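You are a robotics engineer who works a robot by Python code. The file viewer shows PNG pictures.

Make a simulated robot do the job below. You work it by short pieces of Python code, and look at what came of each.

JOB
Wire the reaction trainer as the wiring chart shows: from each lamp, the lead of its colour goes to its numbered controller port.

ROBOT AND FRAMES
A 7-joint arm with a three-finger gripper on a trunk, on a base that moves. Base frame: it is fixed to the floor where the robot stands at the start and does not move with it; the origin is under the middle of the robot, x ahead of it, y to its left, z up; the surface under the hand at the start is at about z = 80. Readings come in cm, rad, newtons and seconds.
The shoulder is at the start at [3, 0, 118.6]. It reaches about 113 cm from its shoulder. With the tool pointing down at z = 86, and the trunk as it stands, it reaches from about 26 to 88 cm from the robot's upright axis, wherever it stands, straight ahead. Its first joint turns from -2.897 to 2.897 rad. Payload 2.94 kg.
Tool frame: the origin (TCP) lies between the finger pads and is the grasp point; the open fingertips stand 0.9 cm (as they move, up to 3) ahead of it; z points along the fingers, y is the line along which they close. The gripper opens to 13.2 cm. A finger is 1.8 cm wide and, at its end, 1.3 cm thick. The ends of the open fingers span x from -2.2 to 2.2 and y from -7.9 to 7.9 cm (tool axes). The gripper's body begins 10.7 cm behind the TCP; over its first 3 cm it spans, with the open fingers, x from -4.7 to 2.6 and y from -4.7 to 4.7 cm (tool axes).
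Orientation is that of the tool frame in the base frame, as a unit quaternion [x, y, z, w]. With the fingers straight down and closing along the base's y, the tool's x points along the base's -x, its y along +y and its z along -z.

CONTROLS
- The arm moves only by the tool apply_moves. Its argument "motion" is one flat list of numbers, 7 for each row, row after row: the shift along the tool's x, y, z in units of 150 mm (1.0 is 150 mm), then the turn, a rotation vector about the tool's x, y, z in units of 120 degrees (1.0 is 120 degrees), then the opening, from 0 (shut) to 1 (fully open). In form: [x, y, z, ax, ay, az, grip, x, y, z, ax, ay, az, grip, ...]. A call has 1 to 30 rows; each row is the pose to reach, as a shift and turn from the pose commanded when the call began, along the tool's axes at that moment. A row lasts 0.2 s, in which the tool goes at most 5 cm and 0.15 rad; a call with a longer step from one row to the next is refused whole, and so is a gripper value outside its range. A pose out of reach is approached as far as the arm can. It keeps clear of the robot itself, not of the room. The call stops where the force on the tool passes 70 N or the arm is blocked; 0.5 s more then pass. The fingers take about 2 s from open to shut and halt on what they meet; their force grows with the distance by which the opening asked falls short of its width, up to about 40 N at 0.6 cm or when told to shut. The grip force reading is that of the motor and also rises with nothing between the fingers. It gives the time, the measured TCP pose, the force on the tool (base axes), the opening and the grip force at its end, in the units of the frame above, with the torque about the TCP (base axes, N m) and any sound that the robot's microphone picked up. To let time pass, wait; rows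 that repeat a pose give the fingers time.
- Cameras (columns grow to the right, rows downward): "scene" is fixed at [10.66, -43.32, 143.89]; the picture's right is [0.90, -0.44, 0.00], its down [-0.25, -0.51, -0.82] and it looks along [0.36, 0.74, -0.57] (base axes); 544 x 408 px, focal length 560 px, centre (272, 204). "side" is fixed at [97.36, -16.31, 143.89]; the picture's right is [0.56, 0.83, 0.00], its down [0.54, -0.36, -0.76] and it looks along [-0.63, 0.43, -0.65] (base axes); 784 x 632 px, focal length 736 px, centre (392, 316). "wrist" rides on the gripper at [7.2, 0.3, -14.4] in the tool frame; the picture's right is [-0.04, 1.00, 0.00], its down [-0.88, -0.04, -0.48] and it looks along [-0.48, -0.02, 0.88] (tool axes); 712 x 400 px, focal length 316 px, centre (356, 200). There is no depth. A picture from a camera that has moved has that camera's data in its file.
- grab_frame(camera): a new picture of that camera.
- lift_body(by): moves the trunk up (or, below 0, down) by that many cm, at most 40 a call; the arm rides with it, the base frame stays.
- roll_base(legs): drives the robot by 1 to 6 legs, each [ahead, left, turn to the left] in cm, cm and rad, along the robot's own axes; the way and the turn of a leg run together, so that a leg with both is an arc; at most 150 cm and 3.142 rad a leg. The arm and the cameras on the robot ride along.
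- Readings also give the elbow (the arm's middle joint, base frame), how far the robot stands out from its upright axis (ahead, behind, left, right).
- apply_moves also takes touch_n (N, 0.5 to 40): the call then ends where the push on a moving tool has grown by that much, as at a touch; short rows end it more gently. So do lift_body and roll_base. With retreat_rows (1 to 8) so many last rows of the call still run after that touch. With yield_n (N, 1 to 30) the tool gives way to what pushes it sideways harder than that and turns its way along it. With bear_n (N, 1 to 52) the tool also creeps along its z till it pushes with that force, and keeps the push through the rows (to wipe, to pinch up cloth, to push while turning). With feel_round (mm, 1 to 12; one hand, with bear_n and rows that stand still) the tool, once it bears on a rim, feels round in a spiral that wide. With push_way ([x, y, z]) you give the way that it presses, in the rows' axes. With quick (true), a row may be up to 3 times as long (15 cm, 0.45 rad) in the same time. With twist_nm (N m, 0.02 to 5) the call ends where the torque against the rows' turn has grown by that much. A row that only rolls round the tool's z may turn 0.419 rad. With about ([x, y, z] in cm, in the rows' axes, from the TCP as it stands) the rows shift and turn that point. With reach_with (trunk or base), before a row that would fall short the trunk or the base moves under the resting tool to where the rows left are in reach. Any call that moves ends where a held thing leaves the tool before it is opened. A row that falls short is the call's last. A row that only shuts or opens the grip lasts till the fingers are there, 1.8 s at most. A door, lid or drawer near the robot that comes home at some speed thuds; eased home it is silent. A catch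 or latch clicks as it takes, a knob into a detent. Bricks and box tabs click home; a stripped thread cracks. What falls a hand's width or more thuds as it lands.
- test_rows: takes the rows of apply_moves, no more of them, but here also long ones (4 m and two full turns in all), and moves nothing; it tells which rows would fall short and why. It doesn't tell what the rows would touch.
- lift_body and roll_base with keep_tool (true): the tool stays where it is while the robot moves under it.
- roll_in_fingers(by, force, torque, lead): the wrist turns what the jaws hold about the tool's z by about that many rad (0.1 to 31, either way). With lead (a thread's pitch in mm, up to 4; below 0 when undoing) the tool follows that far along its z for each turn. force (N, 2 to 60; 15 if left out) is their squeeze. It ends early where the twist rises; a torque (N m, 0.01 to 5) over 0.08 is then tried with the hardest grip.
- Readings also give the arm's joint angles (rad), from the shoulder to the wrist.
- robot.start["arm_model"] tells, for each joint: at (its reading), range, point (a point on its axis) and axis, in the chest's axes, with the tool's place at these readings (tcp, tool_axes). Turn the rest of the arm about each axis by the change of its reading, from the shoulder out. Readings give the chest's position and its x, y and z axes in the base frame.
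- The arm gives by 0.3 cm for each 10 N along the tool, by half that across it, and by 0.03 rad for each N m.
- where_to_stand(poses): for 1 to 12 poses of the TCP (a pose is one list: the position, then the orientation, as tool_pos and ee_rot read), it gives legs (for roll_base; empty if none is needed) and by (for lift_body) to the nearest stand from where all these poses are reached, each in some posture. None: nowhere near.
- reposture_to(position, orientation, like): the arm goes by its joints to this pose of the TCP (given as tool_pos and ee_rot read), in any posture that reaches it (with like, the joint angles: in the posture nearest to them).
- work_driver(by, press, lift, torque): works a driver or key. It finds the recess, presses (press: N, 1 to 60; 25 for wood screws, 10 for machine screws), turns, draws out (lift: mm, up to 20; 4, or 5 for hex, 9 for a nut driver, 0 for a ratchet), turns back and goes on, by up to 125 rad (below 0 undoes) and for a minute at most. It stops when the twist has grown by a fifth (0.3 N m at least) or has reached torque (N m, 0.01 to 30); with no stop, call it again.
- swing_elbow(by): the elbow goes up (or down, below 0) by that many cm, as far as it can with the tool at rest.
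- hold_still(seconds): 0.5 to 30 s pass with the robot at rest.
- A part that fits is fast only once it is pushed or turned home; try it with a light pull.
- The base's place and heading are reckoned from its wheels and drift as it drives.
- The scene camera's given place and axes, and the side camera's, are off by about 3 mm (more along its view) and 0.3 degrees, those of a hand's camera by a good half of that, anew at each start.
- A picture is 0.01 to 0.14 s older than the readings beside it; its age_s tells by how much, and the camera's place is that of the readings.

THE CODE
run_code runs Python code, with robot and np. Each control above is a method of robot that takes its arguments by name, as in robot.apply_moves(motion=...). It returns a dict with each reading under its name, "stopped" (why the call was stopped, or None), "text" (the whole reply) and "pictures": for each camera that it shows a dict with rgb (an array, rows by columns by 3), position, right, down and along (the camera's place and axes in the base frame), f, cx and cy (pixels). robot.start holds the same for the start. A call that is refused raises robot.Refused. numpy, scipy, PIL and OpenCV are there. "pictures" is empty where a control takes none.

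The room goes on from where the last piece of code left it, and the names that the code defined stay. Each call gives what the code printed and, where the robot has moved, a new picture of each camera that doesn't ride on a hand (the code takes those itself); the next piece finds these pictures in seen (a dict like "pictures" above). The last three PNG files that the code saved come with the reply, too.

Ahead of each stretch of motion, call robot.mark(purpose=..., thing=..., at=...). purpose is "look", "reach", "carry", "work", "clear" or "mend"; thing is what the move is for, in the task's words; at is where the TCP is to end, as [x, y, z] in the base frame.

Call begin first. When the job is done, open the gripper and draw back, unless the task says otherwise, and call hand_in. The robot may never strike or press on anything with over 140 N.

Request:
begin()

```text
The code runs in /workdir/runs/start0.
clock: 0.0
tool_pos: [46.22, 18.4, 115.58]
ee_rot: [-0.001, 1.0, -0.001, -0.002]
ft_force: [-0.3, 0.5, -0.1]
moment: [0.05, -0.02, 0.0]
opening: 13.19
grip_force: 0.1
joint angles: [-0.4, -0.049, 0.346, 1.834, 0.0, 1.005, 0.4]
elbow: [11.39, 3.76, 160.8]
trunk travel left (down, up): [-25.0, 29.0]
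robot x, y, heading: [0.14, -0.12, 0.003]
stands out: [52.5, 27.0, 27.8, 27.0]
chest position: [0.43, 0.29, 118.39]
chest axes: [[1.0, 0.0, -0.0032], [0.0, 1.0, -0.0021], [0.0032, 0.0021, 1.0]]
at 0 s; pictures: scene, side
```

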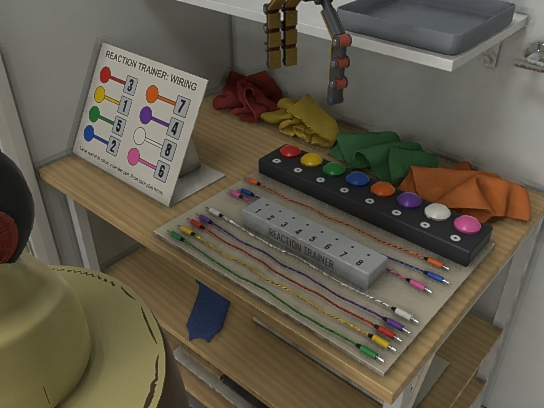

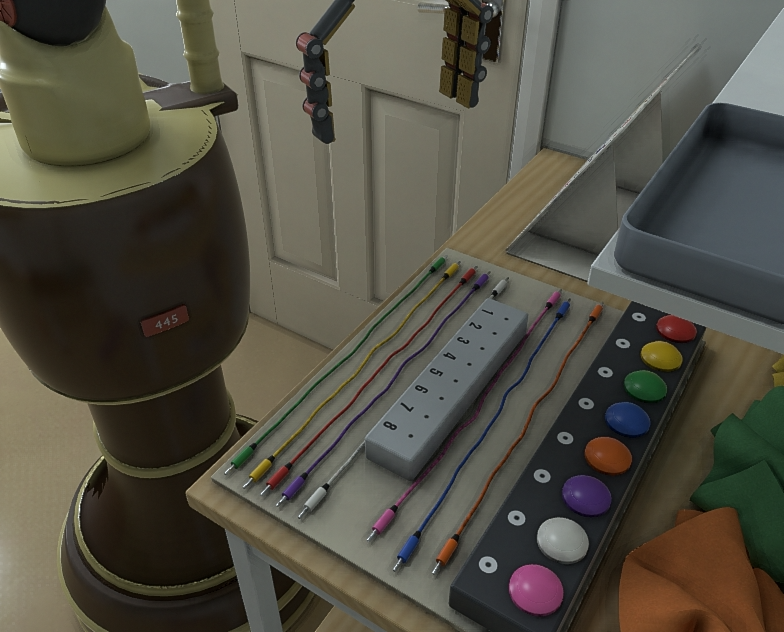

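```python
from PIL import Image
import cv2, os
print(os.getcwd())
print(robot.start.keys())
print(robot.start['arm_model'])
P={}
for c in ['scene','side','wrist']:
    r=robot.grab_frame(camera=c)
    P[c]=r['pictures'][c]
    print(c,{k:v for k,v in P[c].items() if k!='rgb'})
def crop(p,box,s,name):
    im=Image.fromarray(p['rgb'] if isinstance(p,dict) else p).crop(box)
    im=im.resize((im.width*s,im.height*s),Image.BICUBIC)
    im.save(name)
crop(P['scene'],(60,30,230,210),6,'chart.png')
Image.fromarray(P['wrist']['rgb']).resize((1424,800),Image.BICUBIC).save('w.png')
crop(P['side'],(190,230,730,632),3,'side.png')
```

```text
/workdir/runs/start0
dict_keys(['stopped', 'text', 'clock', 'tool_pos', 'ee_rot', 'ft_force', 'moment', 'opening', 'grip_force', 'joint angles', 'elbow', 'trunk travel left (down, up)', 'robot x, y, heading', 'stands out', 'chest position', 'chest axes', 'pictures', 'arm_model'])
{'at': [-0.40038, -0.04835, 0.3461, 1.83521, 0.00017, 1.00618, 0.4002], 'range': [[-2.86234, 2.86234], [-1.46608, 2.05949], [-0.45379, 1.65806], [0.03491, 2.56563], [-2.86234, 2.86234], [-2.00713, 2.00713], [-3.00197, 3.00197]], 'point': [[2.68, -0.21, -17.68], [2.62, -0.25, 0.12], [1.56, -0.71, 22.45], [11.2, 3.35, 42.64], [23.54, 8.58, 39.17], [45.46, 17.86, 24.29], [45.5, 17.89, 17.29]], 'axis': [[0.0032, 0.0021, -1.0], [-0.3897, 0.9209, 0.0007], [-0.3897, 0.9209, 0.0007], [-0.3897, 0.9209, 0.0007], [0.7809, 0.3309, -0.5299], [-0.3897, 0.9209, 0.0008], [0.0054, 0.0031, -1.0]], 'slides': [False, False, False, False, False, False, False], 'tcp': [45.6, 17.95, -2.51], 'tool_axes': [[-1.0, -0.0001, -0.0054], [-0.0001, 1.0, 0.0031], [0.0054, 0.0031, -1.0]]}
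scene {'position': array([ 10.66, -43.32, 143.89]), 'right': array([ 0.8984, -0.4392,  0.    ]), 'down': array([-0.2492, -0.5097, -0.8235]), 'along': array([ 0.3617,  0.7398, -0.5673]), 'f': 560.5, 'cx': 272.0, 'cy': 204.0, 'age_s': 0.055}
side {'position': array([ 97.36, -16.31, 143.89]), 'right': array([0.5583, 0.8296, 0.    ]), 'down': array([ 0.5351, -0.3602, -0.7641]), 'along': array([-0.6339,  0.4267, -0.645 ]), 'f': 736.1, 'cx': 392.0, 'cy': 316.0, 'age_s': 0.044}
wrist {'position': array([ 39.25,  18.61, 129.96]), 'right': array([ 0.0425,  0.9991, -0.0011]), 'down': array([ 0.8793, -0.0369,  0.4747]), 'along': array([ 0.4742, -0.0211, -0.8801]), 'f': 315.8, 'cx': 356.0, 'cy': 200.0, 'age_s': 0.029}
at 0 s; pictures: chart.png, w.png, side.png
```

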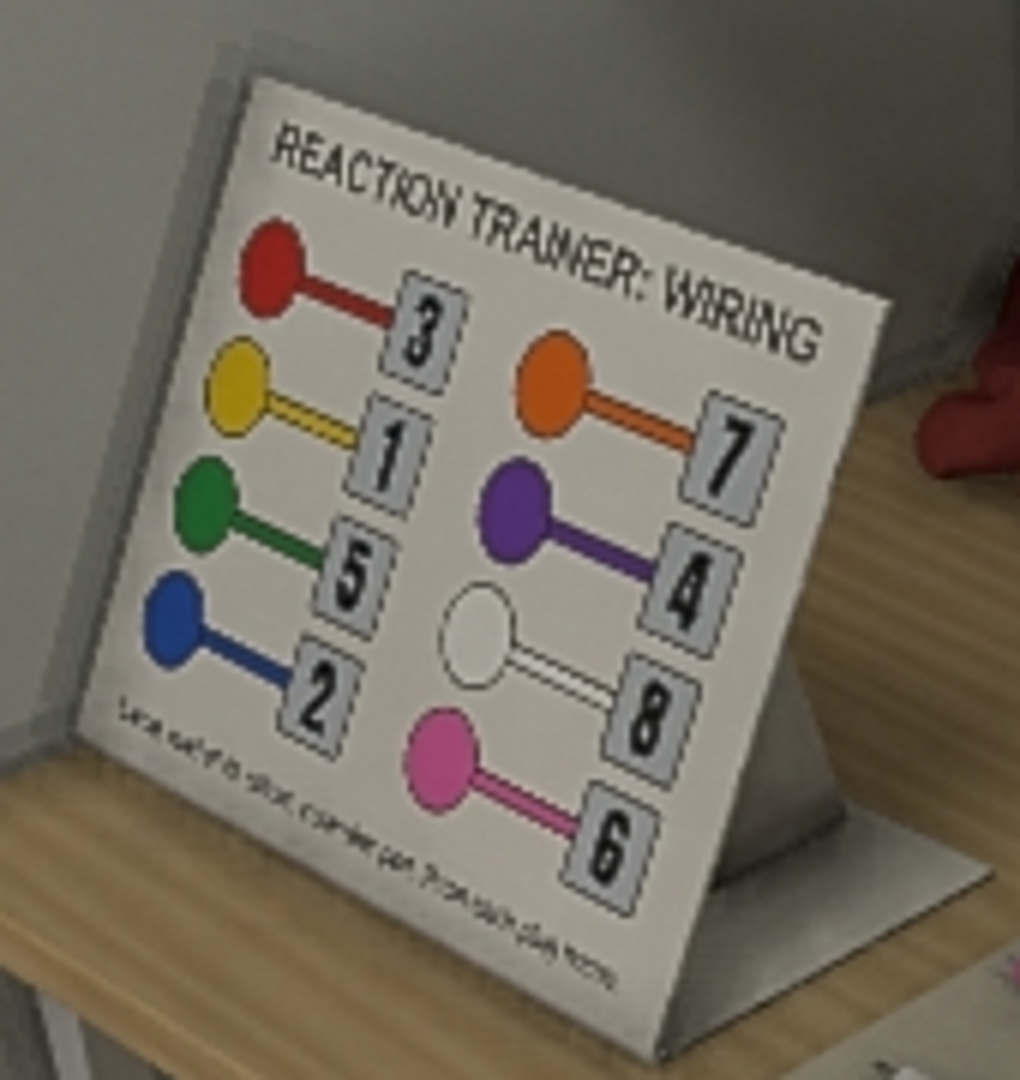

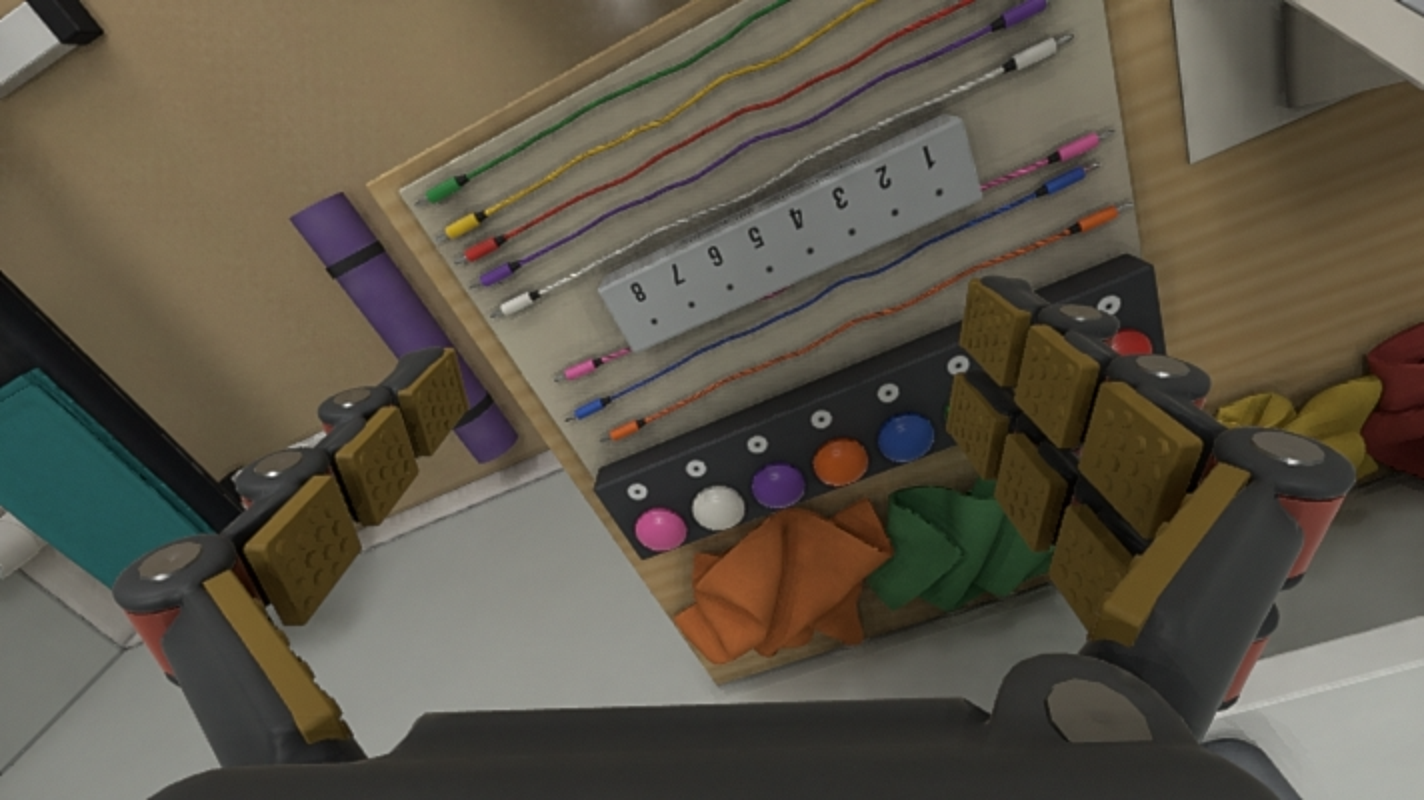

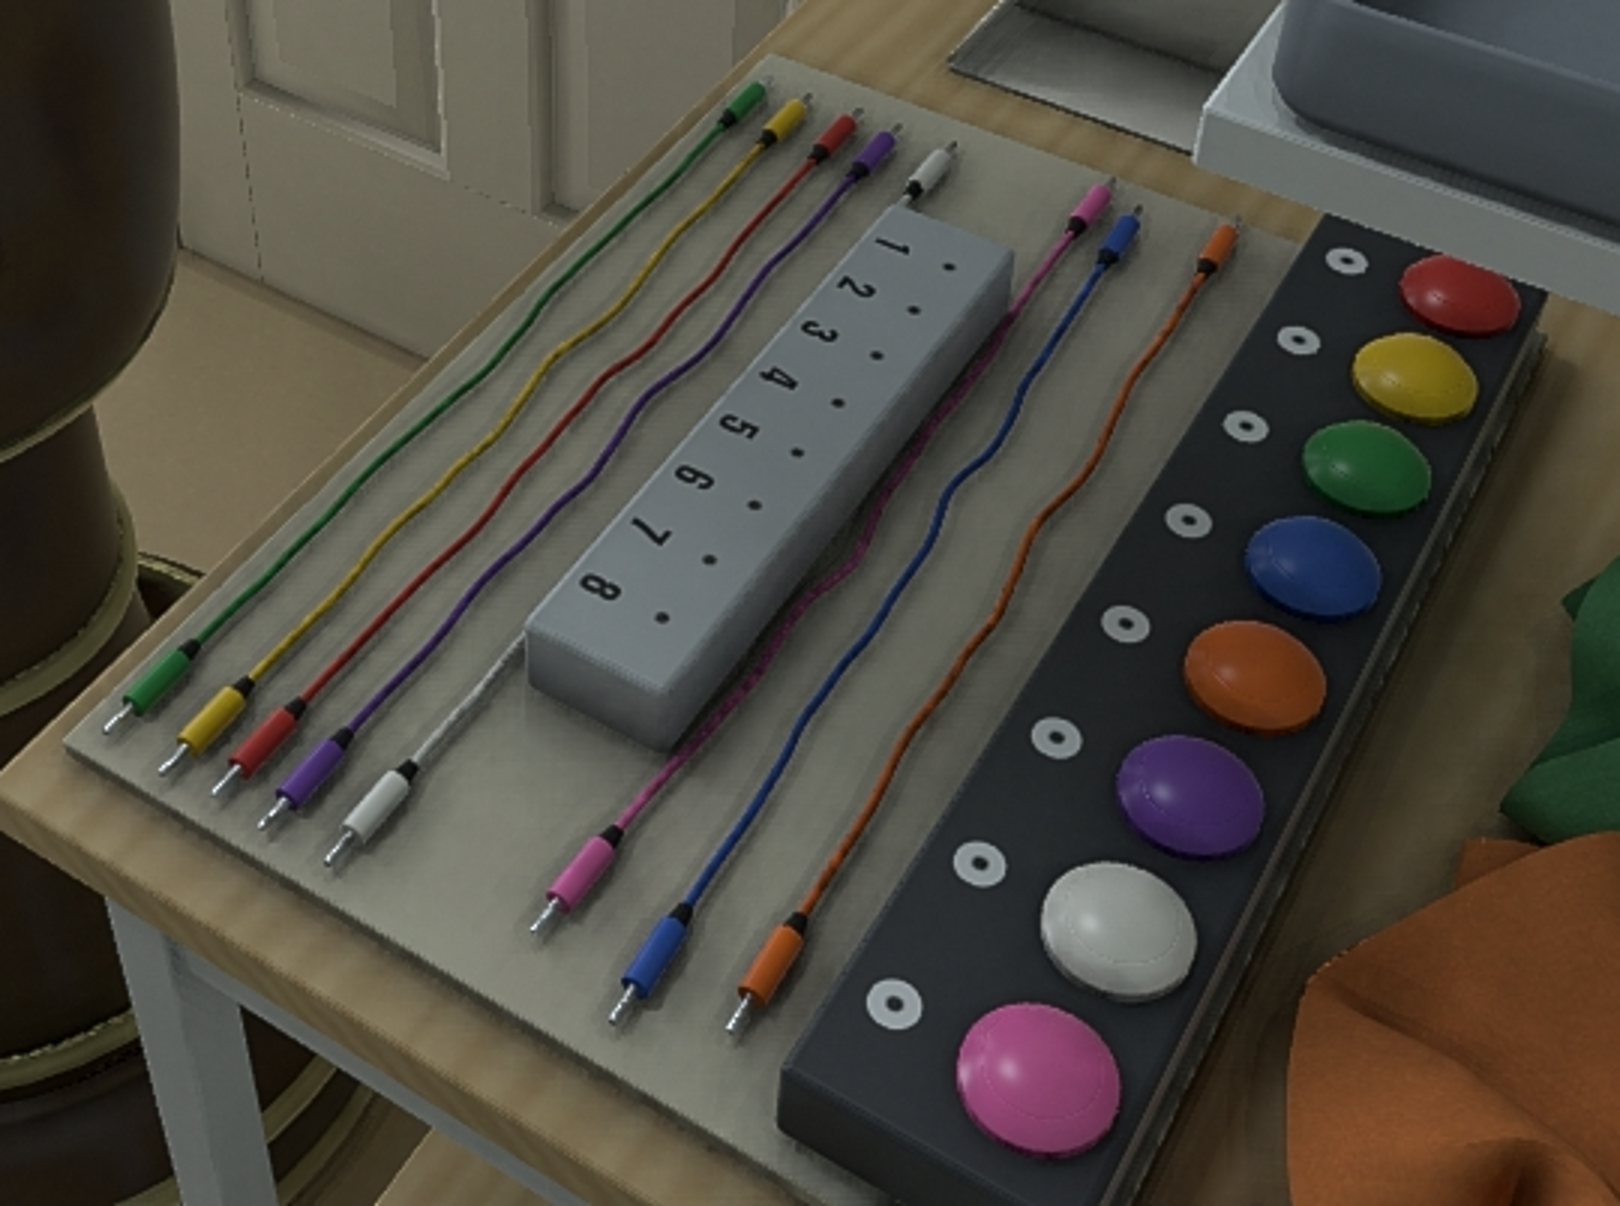

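```python
def avg(c,n=8):
    ims=[];
    for i in range(n):
        p=robot.grab_frame(camera=c)['pictures'][c]
        ims.append(p['rgb'].astype(np.float32))
    q=dict(p); q['f32']=np.mean(ims,0); q['rgb']=q['f32'].round().clip(0,255).astype(np.uint8)
    q['std']=np.std(ims,0).mean()
    return q
import time
t=time.time()
A0={c:avg(c) for c in ['scene','side','wrist']}
print(time.time()-t,[A0[c]['std'] for c in A0])
def cropg(p,box,s,name,step=20):
    from PIL import ImageDraw
    im=Image.fromarray(p['rgb'] if isinstance(p,dict) else p).crop(box)
    im=im.resize((im.width*s,im.height*s),Image.BICUBIC)
    d=ImageDraw.Draw(im)
    for x in range((box[0]//step+1)*step,box[2],step):
        X=(x-box[0]+.5)*s; d.line([(X,0),(X,8)],fill='yellow'); d.text((X+2,8),str(x),fill='yellow')
    for y in range((box[1]//step+1)*step,box[3],step):
        Y=(y-box[1]+.5)*s; d.line([(0,Y),(8,Y)],fill='yellow'); d.text((10,Y-4),str(y),fill='yellow')
    if name: im.save(name)
    return im
cropg(A0['scene'],(140,130,510,390),4,'a.png')
cropg(A0['wrist'],(190,0,600,290),4,'b.png')
cropg(A0['scene'],(70,140,180,205),10,'c.png')
```

```text
10.800719022750854 [np.float32(0.6921625), np.float32(0.69291365), np.float32(3.2221336)]
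at 0 s; pictures: a.png, b.png, c.png
```

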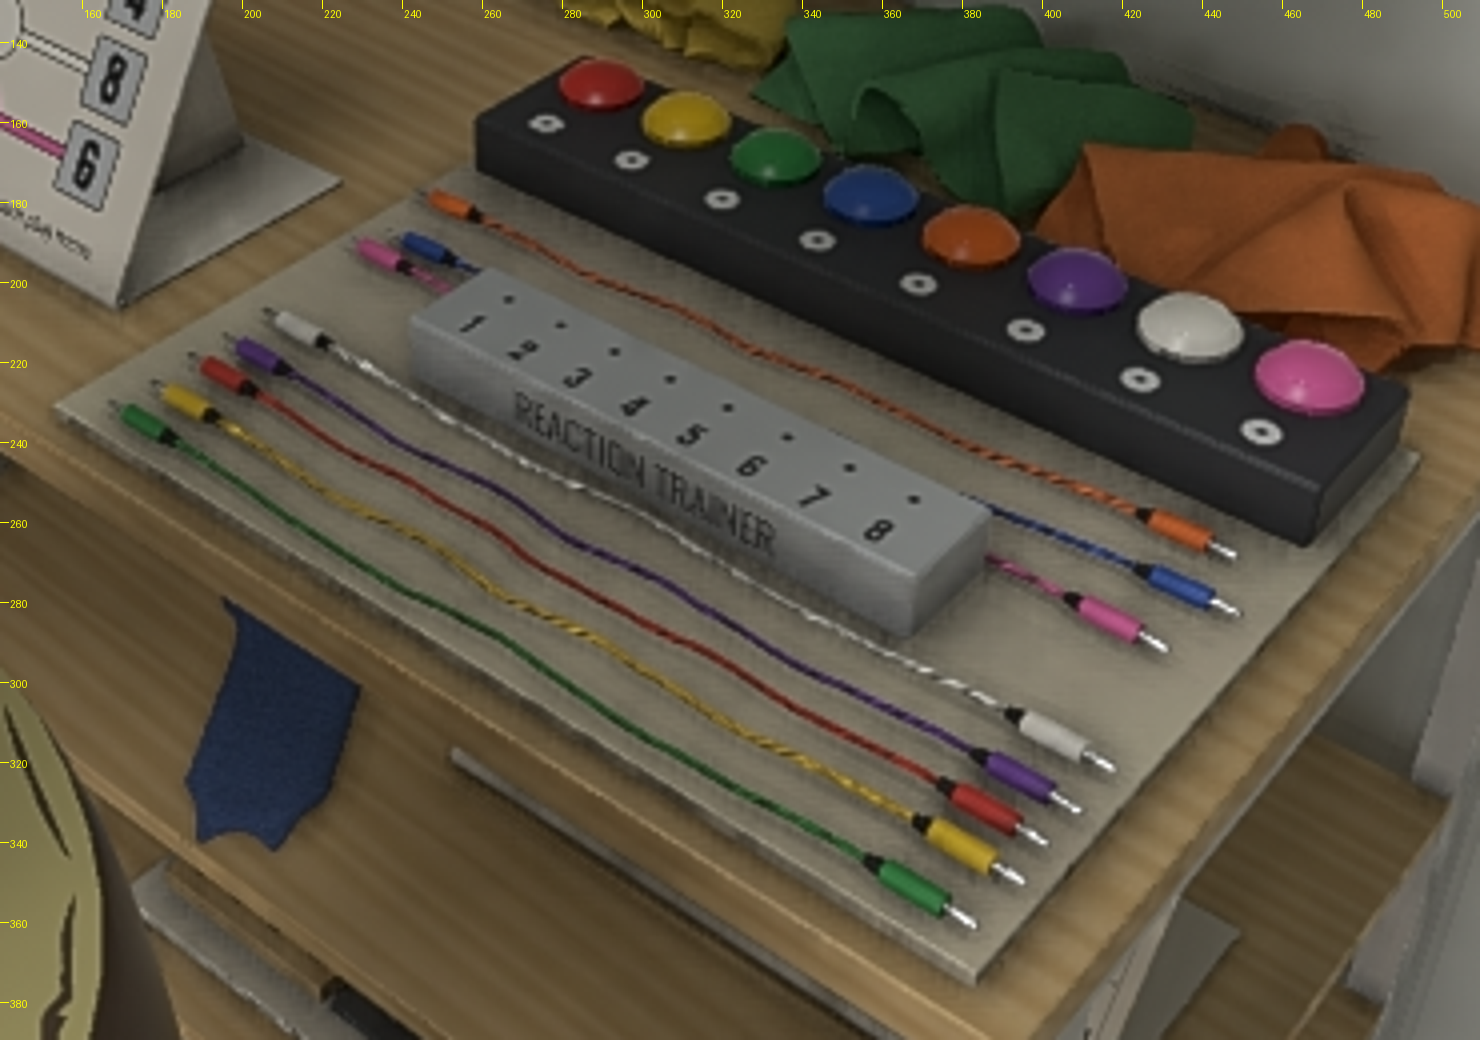

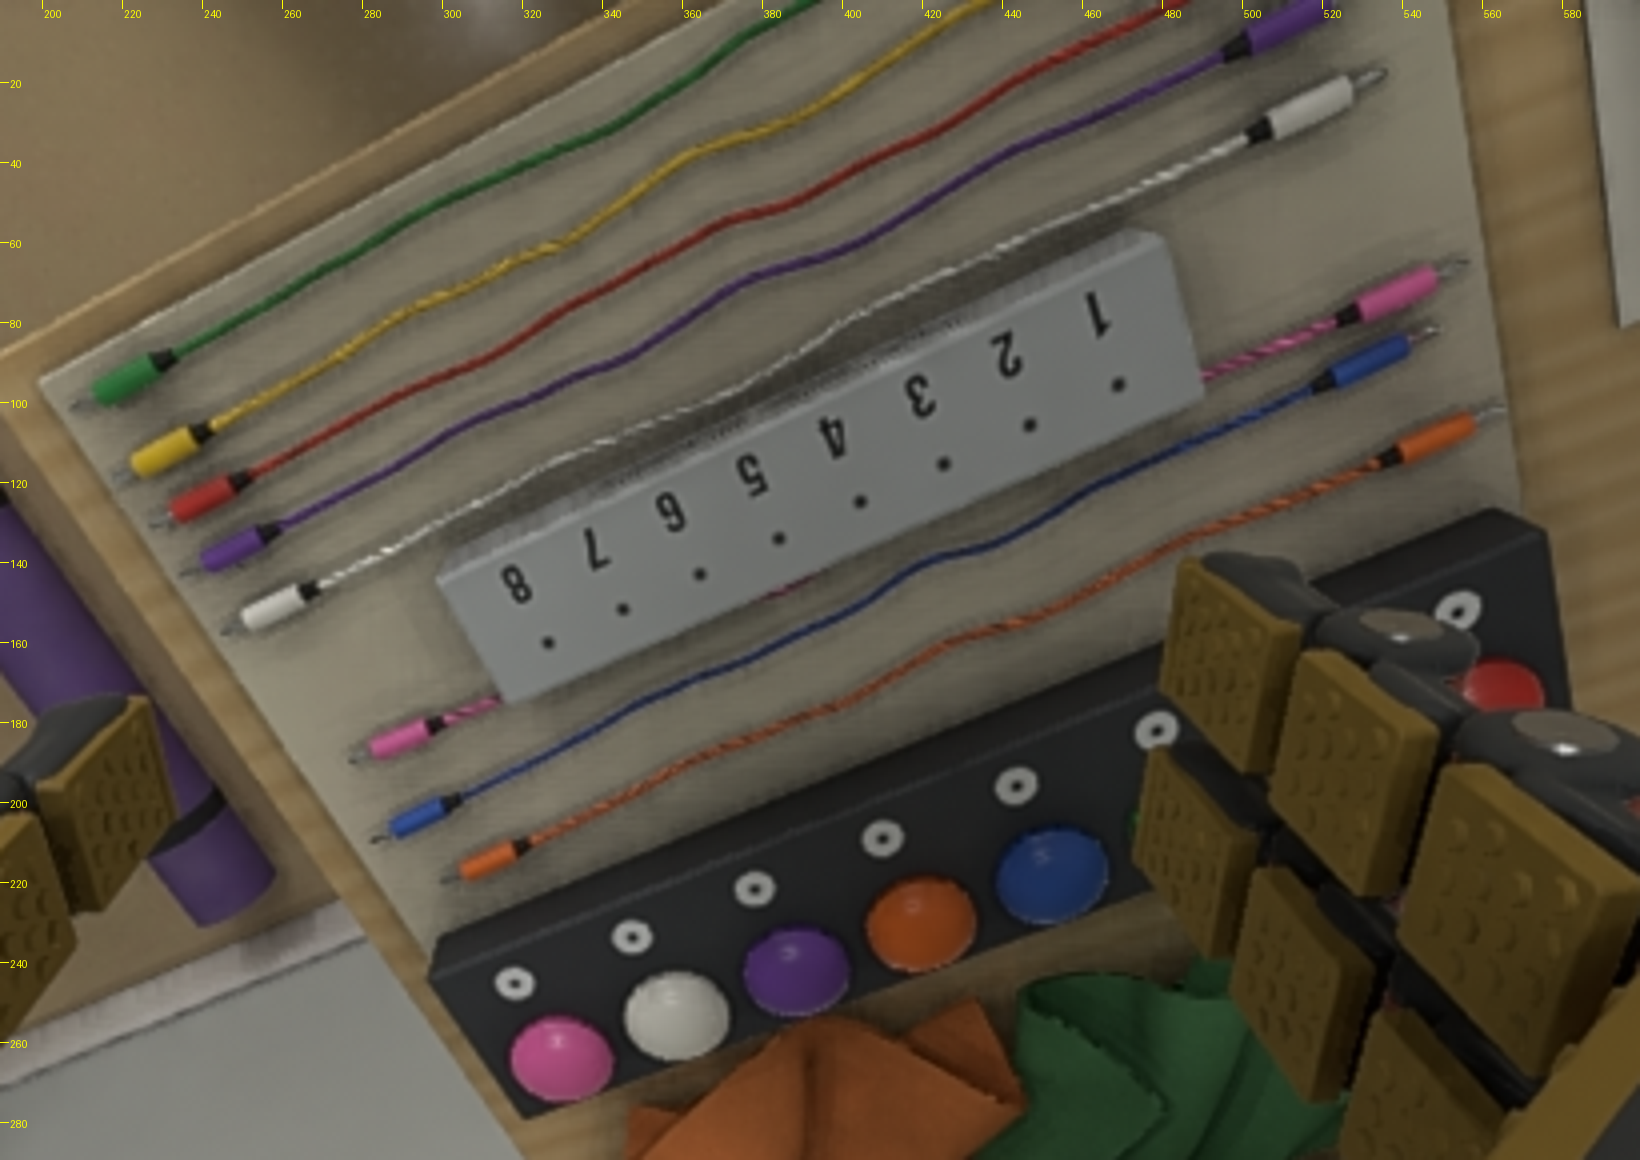

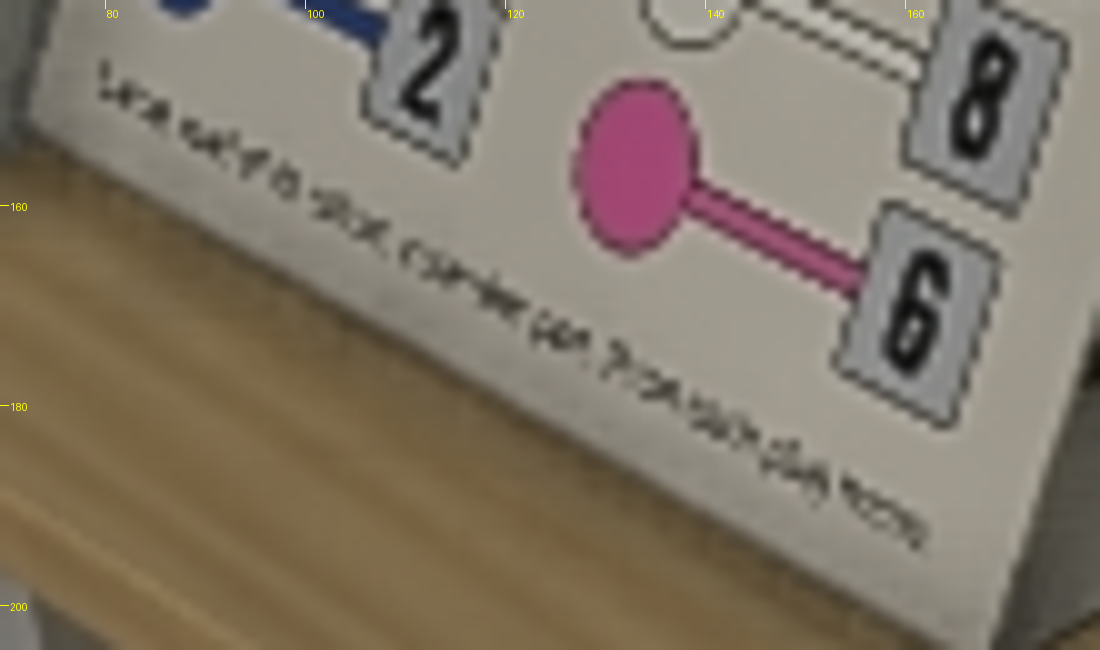

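```python
from scipy.spatial.transform import Rotation as Rot
from scipy.optimize import least_squares
np.set_printoptions(precision=3,suppress=True,linewidth=160)
def ray(p,uv):
    d=p['along']+p['right']*(uv[0]+.5-p['cx'])/p['f']+p['down']*(uv[1]+.5-p['cy'])/p['f']
    return d/np.linalg.norm(d)
def proj(p,X):
    d=np.asarray(X,float)-p['position']
    z=d@p['along']
    return np.stack([p['cx']-.5+p['f']*(d@p['right'])/z,p['cy']-.5+p['f']*(d@p['down'])/z],-1)
def onz(p,uv,z):
    d=ray(p,uv); return p['position']+d*(z-p['position'][2])/d[2]
def tri(obs):
    M=np.zeros((3,3));b=np.zeros(3)
    for p,uv in obs:
        d=ray(p,uv);Q=np.eye(3)-np.outer(d,d);M+=Q;b+=Q@p['position']
    X=np.linalg.solve(M,b)
    return X,[proj(p,X)-uv for p,uv in obs]
def darkdot(p,uv,r=3,it=3):
    g=p['f32'].mean(2) if 'f32' in p else p['rgb'].astype(float).mean(2)
    uv=np.array(uv,float)
    for _ in range(it):
        x0,y0=int(round(uv[0])),int(round(uv[1])); R=int(r+2)
        ys,xs=np.mgrid[y0-R:y0+R+1,x0-R:x0+R+1]
        sub=g[y0-R:y0+R+1,x0-R:x0+R+1]
        d=np.hypot(xs-uv[0],ys-uv[1])
        bg=np.median(sub[(d>r-.5)&(d<r+1)])
        w=np.clip(bg-sub-0.15*(bg-sub[d<r].min()),0,None)*(d<=r)
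        uv=np.array([(w*xs).sum(),(w*ys).sum()])/w.sum()
    return uv
def ringc(p,uv,r=9):
    g=p['f32'].mean(2) if 'f32' in p else p['rgb'].astype(float).mean(2)
    x0,y0=int(round(uv[0])),int(round(uv[1])); s=8;R=r+2
    sub=g[y0-R:y0+R+1,x0-R:x0+R+1]
    big=cv2.resize(sub,None,fx=s,fy=s,interpolation=cv2.INTER_CUBIC)
    th=(np.percentile(big,97)+np.percentile(big,30))/2
    cs,_=cv2.findContours((big>th).astype(np.uint8),cv2.RETR_EXTERNAL,cv2.CHAIN_APPROX_NONE)
    c0=np.array([R+.5,R+.5])*s
    cs=[c for c in cs if len(c)>20]
    c=min(cs,key=lambda c:np.linalg.norm(c[:,0].mean(0)-c0))
    e=cv2.fitEllipse(c)
    return np.array([(e[0][0]+.5)/s-.5+x0-R,(e[0][1]+.5)/s-.5+y0-R]),np.array(e[1])/s
f=lambda L,x0,y0,s:[(x0+x/s-.5,y0+y/s-.5) for x,y in L]
port_uv={'scene':f([(509,299),(561,325),(615,352),(670,379),(727,408),(787,437),(849,468),(913,499)],140,130,4),
'side':f([(949,267),(913,310),(876,355),(838,403),(797,453),(754,505),(709,560),(662,618)],190,230,3),
'wrist':f([(1118,385),(1030,425),(944,464),(860,502),(779,539),(700,574),(623,609),(548,642)],190,0,4)}
lamp_uv={'scene':f([(546,123),(632,160),(722,199),(818,241),(919,284),(1026,330),(1140,379),(1261,432)],140,130,4),
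'side':f([(1346,260),(1298,340),(1246,426),(1188,520),(1125,624),(1056,738),(979,863),(894,1004)],190,230,3),
'wrist':f([(1458,610),None or (0,0),(1157,731),(1016,786),(882,838),(754,889),(632,937),(515,983)],190,0,4)}
PU={c:[darkdot(A0[c],uv,2.5 if c=='scene' else 3.2) for uv in port_uv[c]] for c in A0}
LU={c:[ringc(A0[c],uv,{'scene':7,'side':10,'wrist':7}[c])[0] if not(c=='wrist' and i in(1,2)) else None for i,uv in enumerate(lamp_uv[c])] for c in A0}
for U in (PU,LU):
    for i in range(8):
        X,e=tri([(A0[c],U[c][i]) for c in A0 if U[c][i] is not None])
        print(i+1,X,np.round(e,2).tolist())
```

```text
1 [47.748 34.044 84.748] [[1.21, -0.77], [-0.65, 1.04], [1.28, -1.95]]
2 [48.988 31.116 84.754] [[1.26, -0.74], [-0.66, 0.9], [1.19, -1.86]]
3 [50.225 28.188 84.755] [[1.34, -0.69], [-0.62, 0.72], [1.11, -1.82]]
4 [51.46  25.263 84.758] [[1.36, -0.66], [-0.6, 0.56], [1.01, -1.71]]
5 [52.696 22.335 84.762] [[1.44, -0.62], [-0.6, 0.39], [0.99, -1.67]]
6 [53.936 19.411 84.761] [[1.49, -0.52], [-0.52, 0.14], [0.92, -1.57]]
7 [55.176 16.478 84.772] [[1.51, -0.54], [-0.49, 0.06], [0.85, -1.53]]
8 [56.41  13.557 84.762] [[1.51, -0.46], [-0.42, -0.13], [0.8, -1.41]]
1 [56.597 47.965 84.667] [[0.93, -0.73], [-0.99, 1.28], [1.54, -1.28]]
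2 [58.717 42.974 84.482] [[-0.17, -0.41], [-0.27, 0.6]]
3 [60.979 37.626 84.484] [[-0.15, -0.33], [-0.22, 0.49]]
4 [63.347 31.982 84.731] [[1.42, -0.58], [-1.11, 0.44], [1.3, -1.28]]
5 [65.598 26.671 84.734] [[1.44, -0.5], [-1.07, 0.12], [1.17, -1.17]]
6 [67.84  21.371 84.732] [[1.57, -0.41], [-1.05, -0.26], [1.13, -1.12]]
7 [70.094 16.061 84.729] [[1.58, -0.33], [-0.98, -0.57], [1.05, -1.0]]
8 [72.347 10.757 84.725] [[1.68, -0.21], [-0.84, -0.99], [1.0, -0.92]]
at 0 s; pictures: none, as the robot has not moved
```

```python
def adj(p,x):
    R=Rot.from_rotvec(x[3:6]).as_matrix()
    q=dict(p); q['position']=p['position']+x[:3]
    for k in('right','down','along'): q[k]=R@p[k]
    return q
def model(y):
    x0,y0,zp,ang,dp,du,dv,dl,zl=y
    u=np.array([np.cos(ang),np.sin(ang),0]);v=np.array([-np.sin(ang),np.cos(ang),0])
    O=np.array([x0,y0,0])
    Pp=np.array([O+v*dp*(3.5-i)+[0,0,zp] for i in range(8)])
    Pl=np.array([O+u*du+v*(dv+dl*(3.5-i))+[0,0,zl] for i in range(8)])
    return Pp,Pl
cams=['scene','side','wrist']
def res(z):
    Pp,Pl=model(z[:9]);r=[]
    for k,c in enumerate(cams):
        x=z[9+6*k:15+6*k];q=adj(A0[c],x);s=0.6 if c=='wrist' else 1
        for i in range(8):
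            r+=list((proj(q,Pp[i])-PU[c][i])/0.1)
            if LU[c][i] is not None: r+=list((proj(q,Pl[i])-LU[c][i])/0.1)
        r+=list(x[:3]/(0.25*s))+list(x[3:]/(0.004*s))
    return np.array(r)
z0=np.r_[52,23.8,84.75,0.4,3.18,13.6,0,5.76,84.75,np.zeros(18)]
S=least_squares(res,z0);print(S.x[:9],S.x[9:].reshape(3,6),np.sqrt(np.mean(S.fun**2)))
print(np.sqrt(np.diag(np.linalg.inv(S.jac.T@S.jac)))[:9])
CA={c:S.x[9+6*k:15+6*k] for k,c in enumerate(cams)}
B0={c:adj(A0[c],CA[c]) for c in cams}
PORT,LAMP=model(S.x[:9]);print(PORT,LAMP)
cropg(A0['side'],(350,490,480,590),10,'a.png',10)
cropg(A0['side'],(280,0,520,150),6,'b.png',10)
cropg(A0['scene'],(250,0,370,110),10,'c.png',10)
```

```text
[52.356 23.832 84.708  0.399  3.184 13.551  0.251  5.778 84.703] [[ 0.392 -0.402  0.232  0.003  0.003 -0.001]
 [-0.239 -0.006 -0.271  0.    -0.003 -0.003]
 [-0.055  0.147  0.014  0.001 -0.001 -0.001]] 0.6004331681223994
[0.146 0.153 0.199 0.002 0.01  0.042 0.014 0.018 0.204]
[[48.024 34.1   84.708]
 [49.262 31.166 84.708]
 [50.499 28.232 84.708]
 [51.737 25.299 84.708]
 [52.975 22.365 84.708]
 [54.212 19.431 84.708]
 [55.45  16.497 84.708]
 [56.688 13.564 84.708]] [[56.884 47.962 84.703]
 [59.129 42.638 84.703]
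 [61.375 37.315 84.703]
 [63.621 31.992 84.703]
 [65.867 26.669 84.703]
 [68.113 21.346 84.703]
 [70.358 16.022 84.703]
 [72.604 10.699 84.703]]
at 0 s; pictures: a.png, b.png, c.png
```

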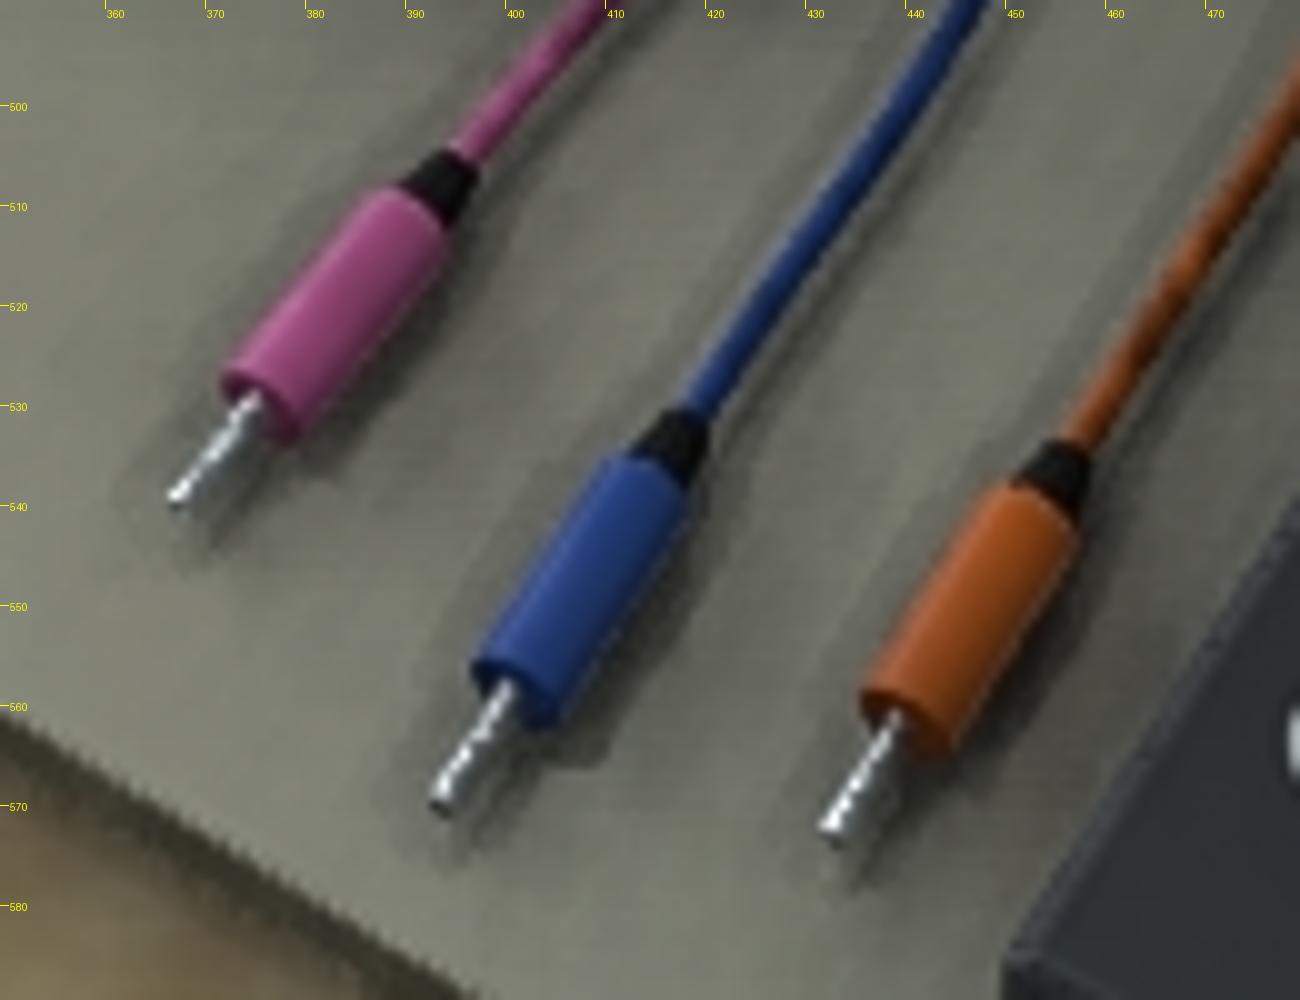

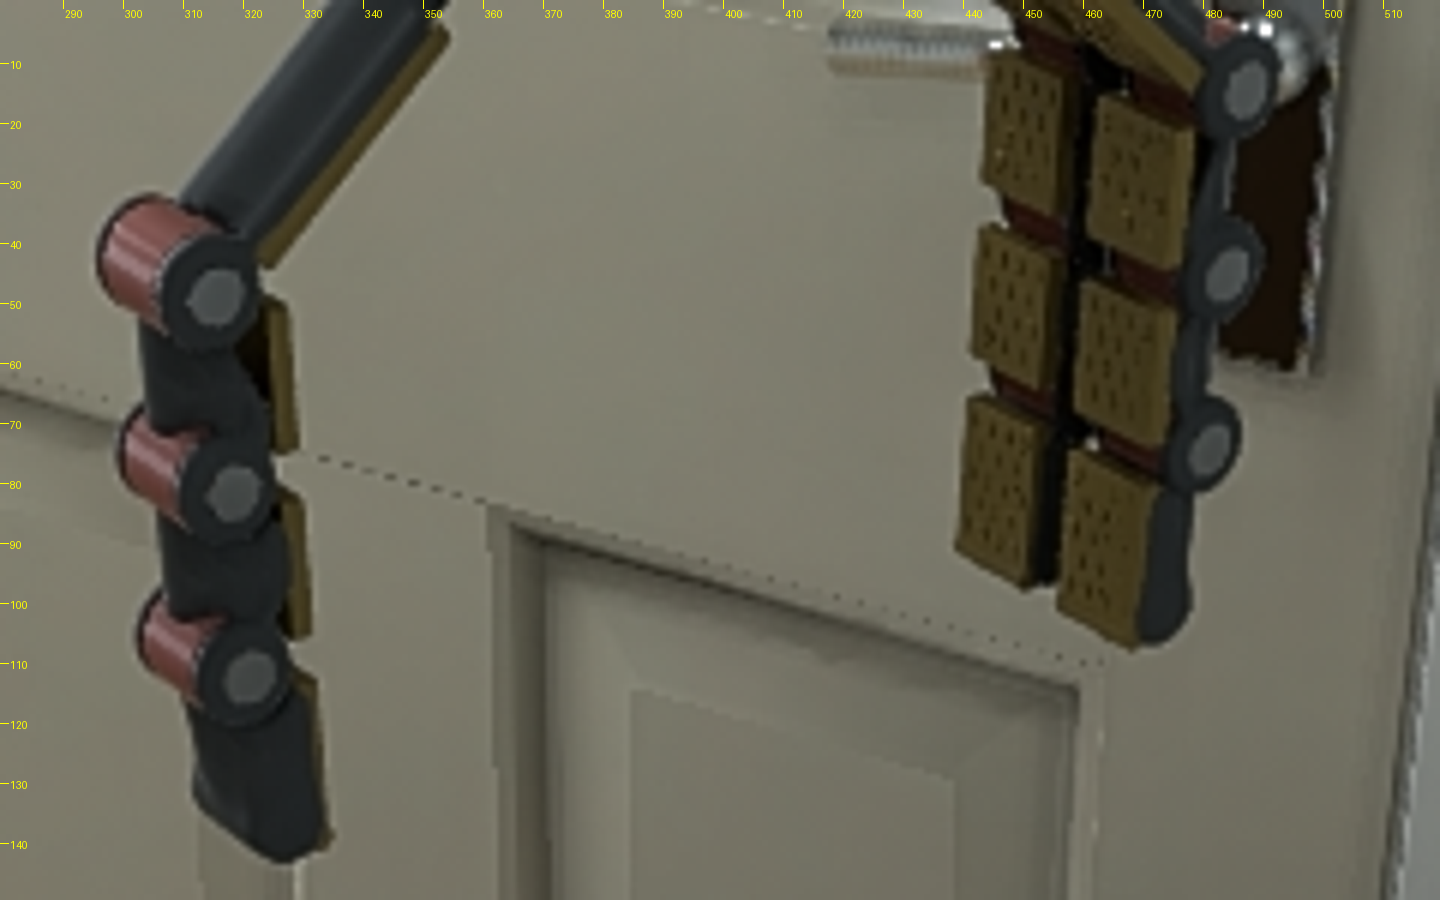

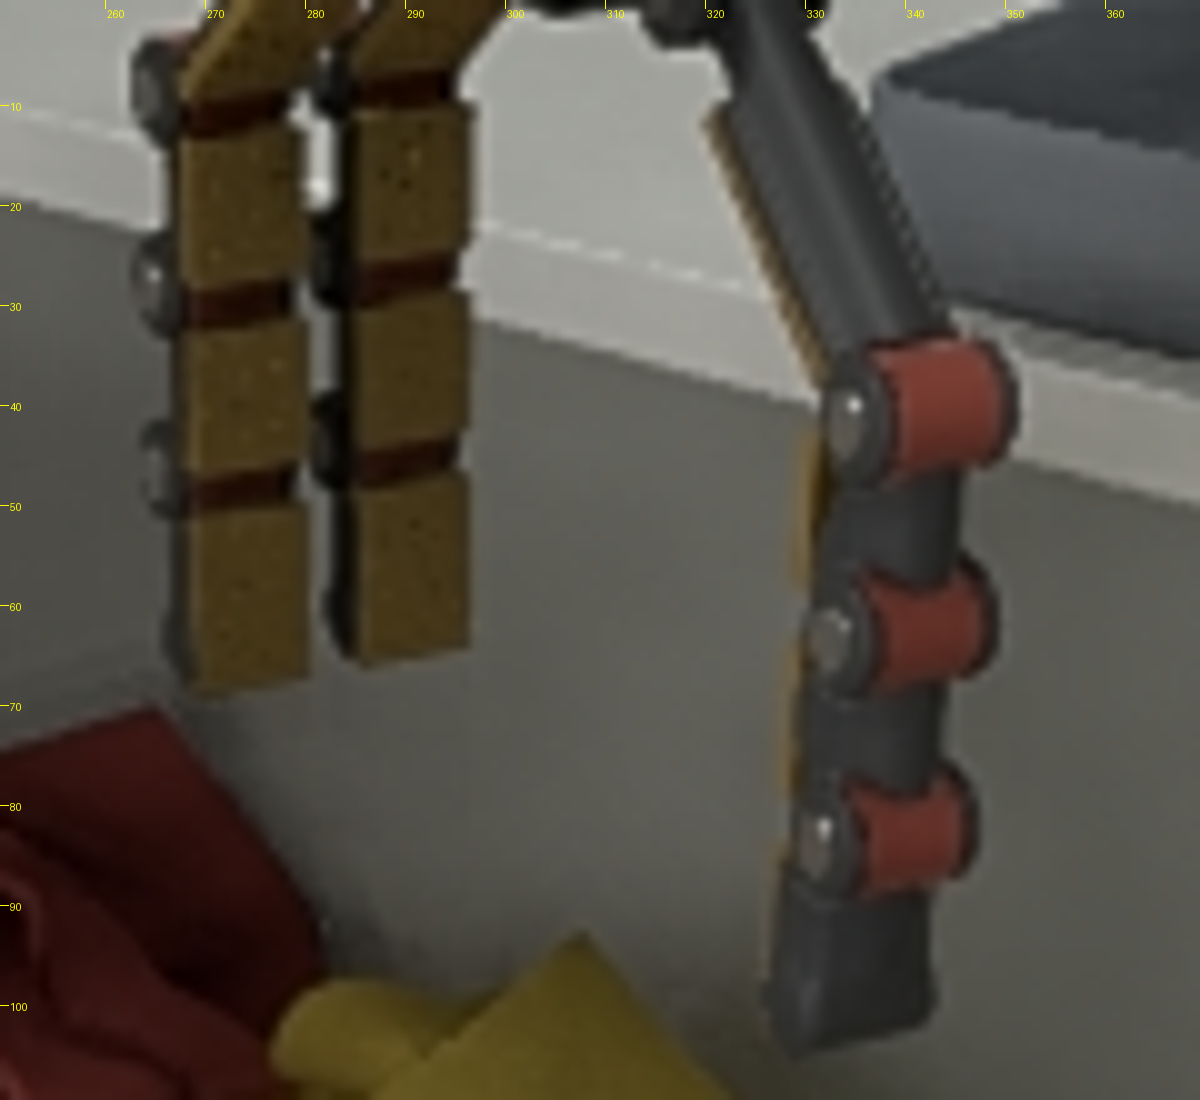

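```python
st=robot.start
T0=np.array(st['tool_pos']);R0=Rot.from_quat(st['ee_rot']).as_matrix()
ang=S.x[3];U=np.array([np.cos(ang),np.sin(ang),0]);V=np.array([-np.sin(ang),np.cos(ang),0]);Z=np.array([0,0,1.]);O=np.array([S.x[0],S.x[1],0])
def W(u,v,z): return O+U*u+V*v+Z*z
def toB(X): d=np.asarray(X)-O; return np.stack([d@U,d@V,d@Z],-1)
# pad corners
sd=f([(957,548),(1025,588),(1057,606),(1132,651),(1075,450),(1150,485)],280,0,6)
sc=f([(195,697),(309,677),(362,667),(470,646),(362,490),(468,470)],250,0,10)
for a,b in zip(sd,sc):
    X,e=tri([(B0['side'],a),(B0['scene'],b)]);print('pad',R0.T@(X-T0),np.round(e,1).tolist())
# plug blue right: tip, body front, body rear, relief end
sd=f([(440,805),(515,695),(655,480),(692,420)],350,490,10)
sc=f([(1240,613),(1210,599),(1151,573),(1137,567)],140,130,4)
for a,b in zip(sd,sc):
    X,e=tri([(B0['side'],a),(B0['scene'],b)]);print('plug',toB(X),np.round(e,1).tolist())
for a,b in [((66,744),(976,972)),((768,55),(55,408))]:
    X,e=tri([(B0['side'],f([a],190,230,3)[0]),(B0['scene'],f([b],140,130,4)[0])]);print('mat',toB(X),np.round(e,1).tolist())
def ortho(p,z,box=(-22,26,-30,30),s=25,name=None,grid=True):
    from PIL import ImageDraw
    u0,u1,v0,v1=box
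    vs=v1-(np.arange(int((v1-v0)*s))+.5)/s;us=u1-(np.arange(int((u1-u0)*s))+.5)/s
    X=O+us[:,None,None]*U+vs[None,:,None]*V+Z*z
    uv=proj(p,X).astype(np.float32)
    im=Image.fromarray(cv2.remap(p['rgb'],uv[...,0],uv[...,1],cv2.INTER_CUBIC))
    d=ImageDraw.Draw(im);stp=5 if (u1-u0)>20 else 1
    if grid:
        for u in np.arange(np.ceil(u0/stp)*stp,u1,stp):
            d.text((2,(u1-u)*s-5),'%g'%u,fill='yellow')
            for v in np.arange(np.ceil(v0/stp)*stp,v1,stp):
                x,y=(v1-v)*s,(u1-u)*s;d.line([(x-3,y),(x+3,y)],fill='cyan');d.line([(x,y-3),(x,y+3)],fill='cyan')
        for v in np.arange(np.ceil(v0/stp)*stp,v1,stp): d.text(((v1-v)*s-5,2),'%g'%v,fill='yellow')
    if name: im.save(name)
    return im
ortho(B0['side'],81.3,name='a.png');ortho(B0['wrist'],81.3,name='b.png')
print(toB([0,0,0]))
```

```text
pad [1.936 6.596 0.786] [[0.1, -0.1], [0.0, 0.0]]
pad [0.14  6.56  0.777] [[0.1, -0.1], [0.0, -0.0]]
pad [-0.697  6.531  0.755] [[0.1, -0.0], [0.0, -0.0]]
pad [-2.494  6.58   0.783] [[0.2, -0.3], [0.1, 0.2]]
pad [-0.74   6.66  -1.742] [[0.2, -0.5], [0.1, 0.3]]
pad [-2.459  6.708 -1.772] [[0.2, -0.3], [0.1, 0.2]]
plug [  5.886 -23.38   81.616] [[0.3, -0.4], [0.2, 0.2]]
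plug [  5.861 -22.056  81.619] [[0.3, -0.4], [0.2, 0.1]]
plug [  5.754 -19.414  81.611] [[0.1, -0.1], [0.0, -0.0]]
plug [  5.719 -18.737  81.637] [[-0.3, 0.5], [-0.2, -0.3]]
mat [-16.062 -24.512  80.89 ] [[0.2, -0.2], [0.1, 0.1]]
mat [-16.28   24.974  80.924] [[-0.0, 0.1], [-0.1, -0.2]]
[-57.502  -1.607   0.   ]
at 0 s; pictures: a.png, b.png
```

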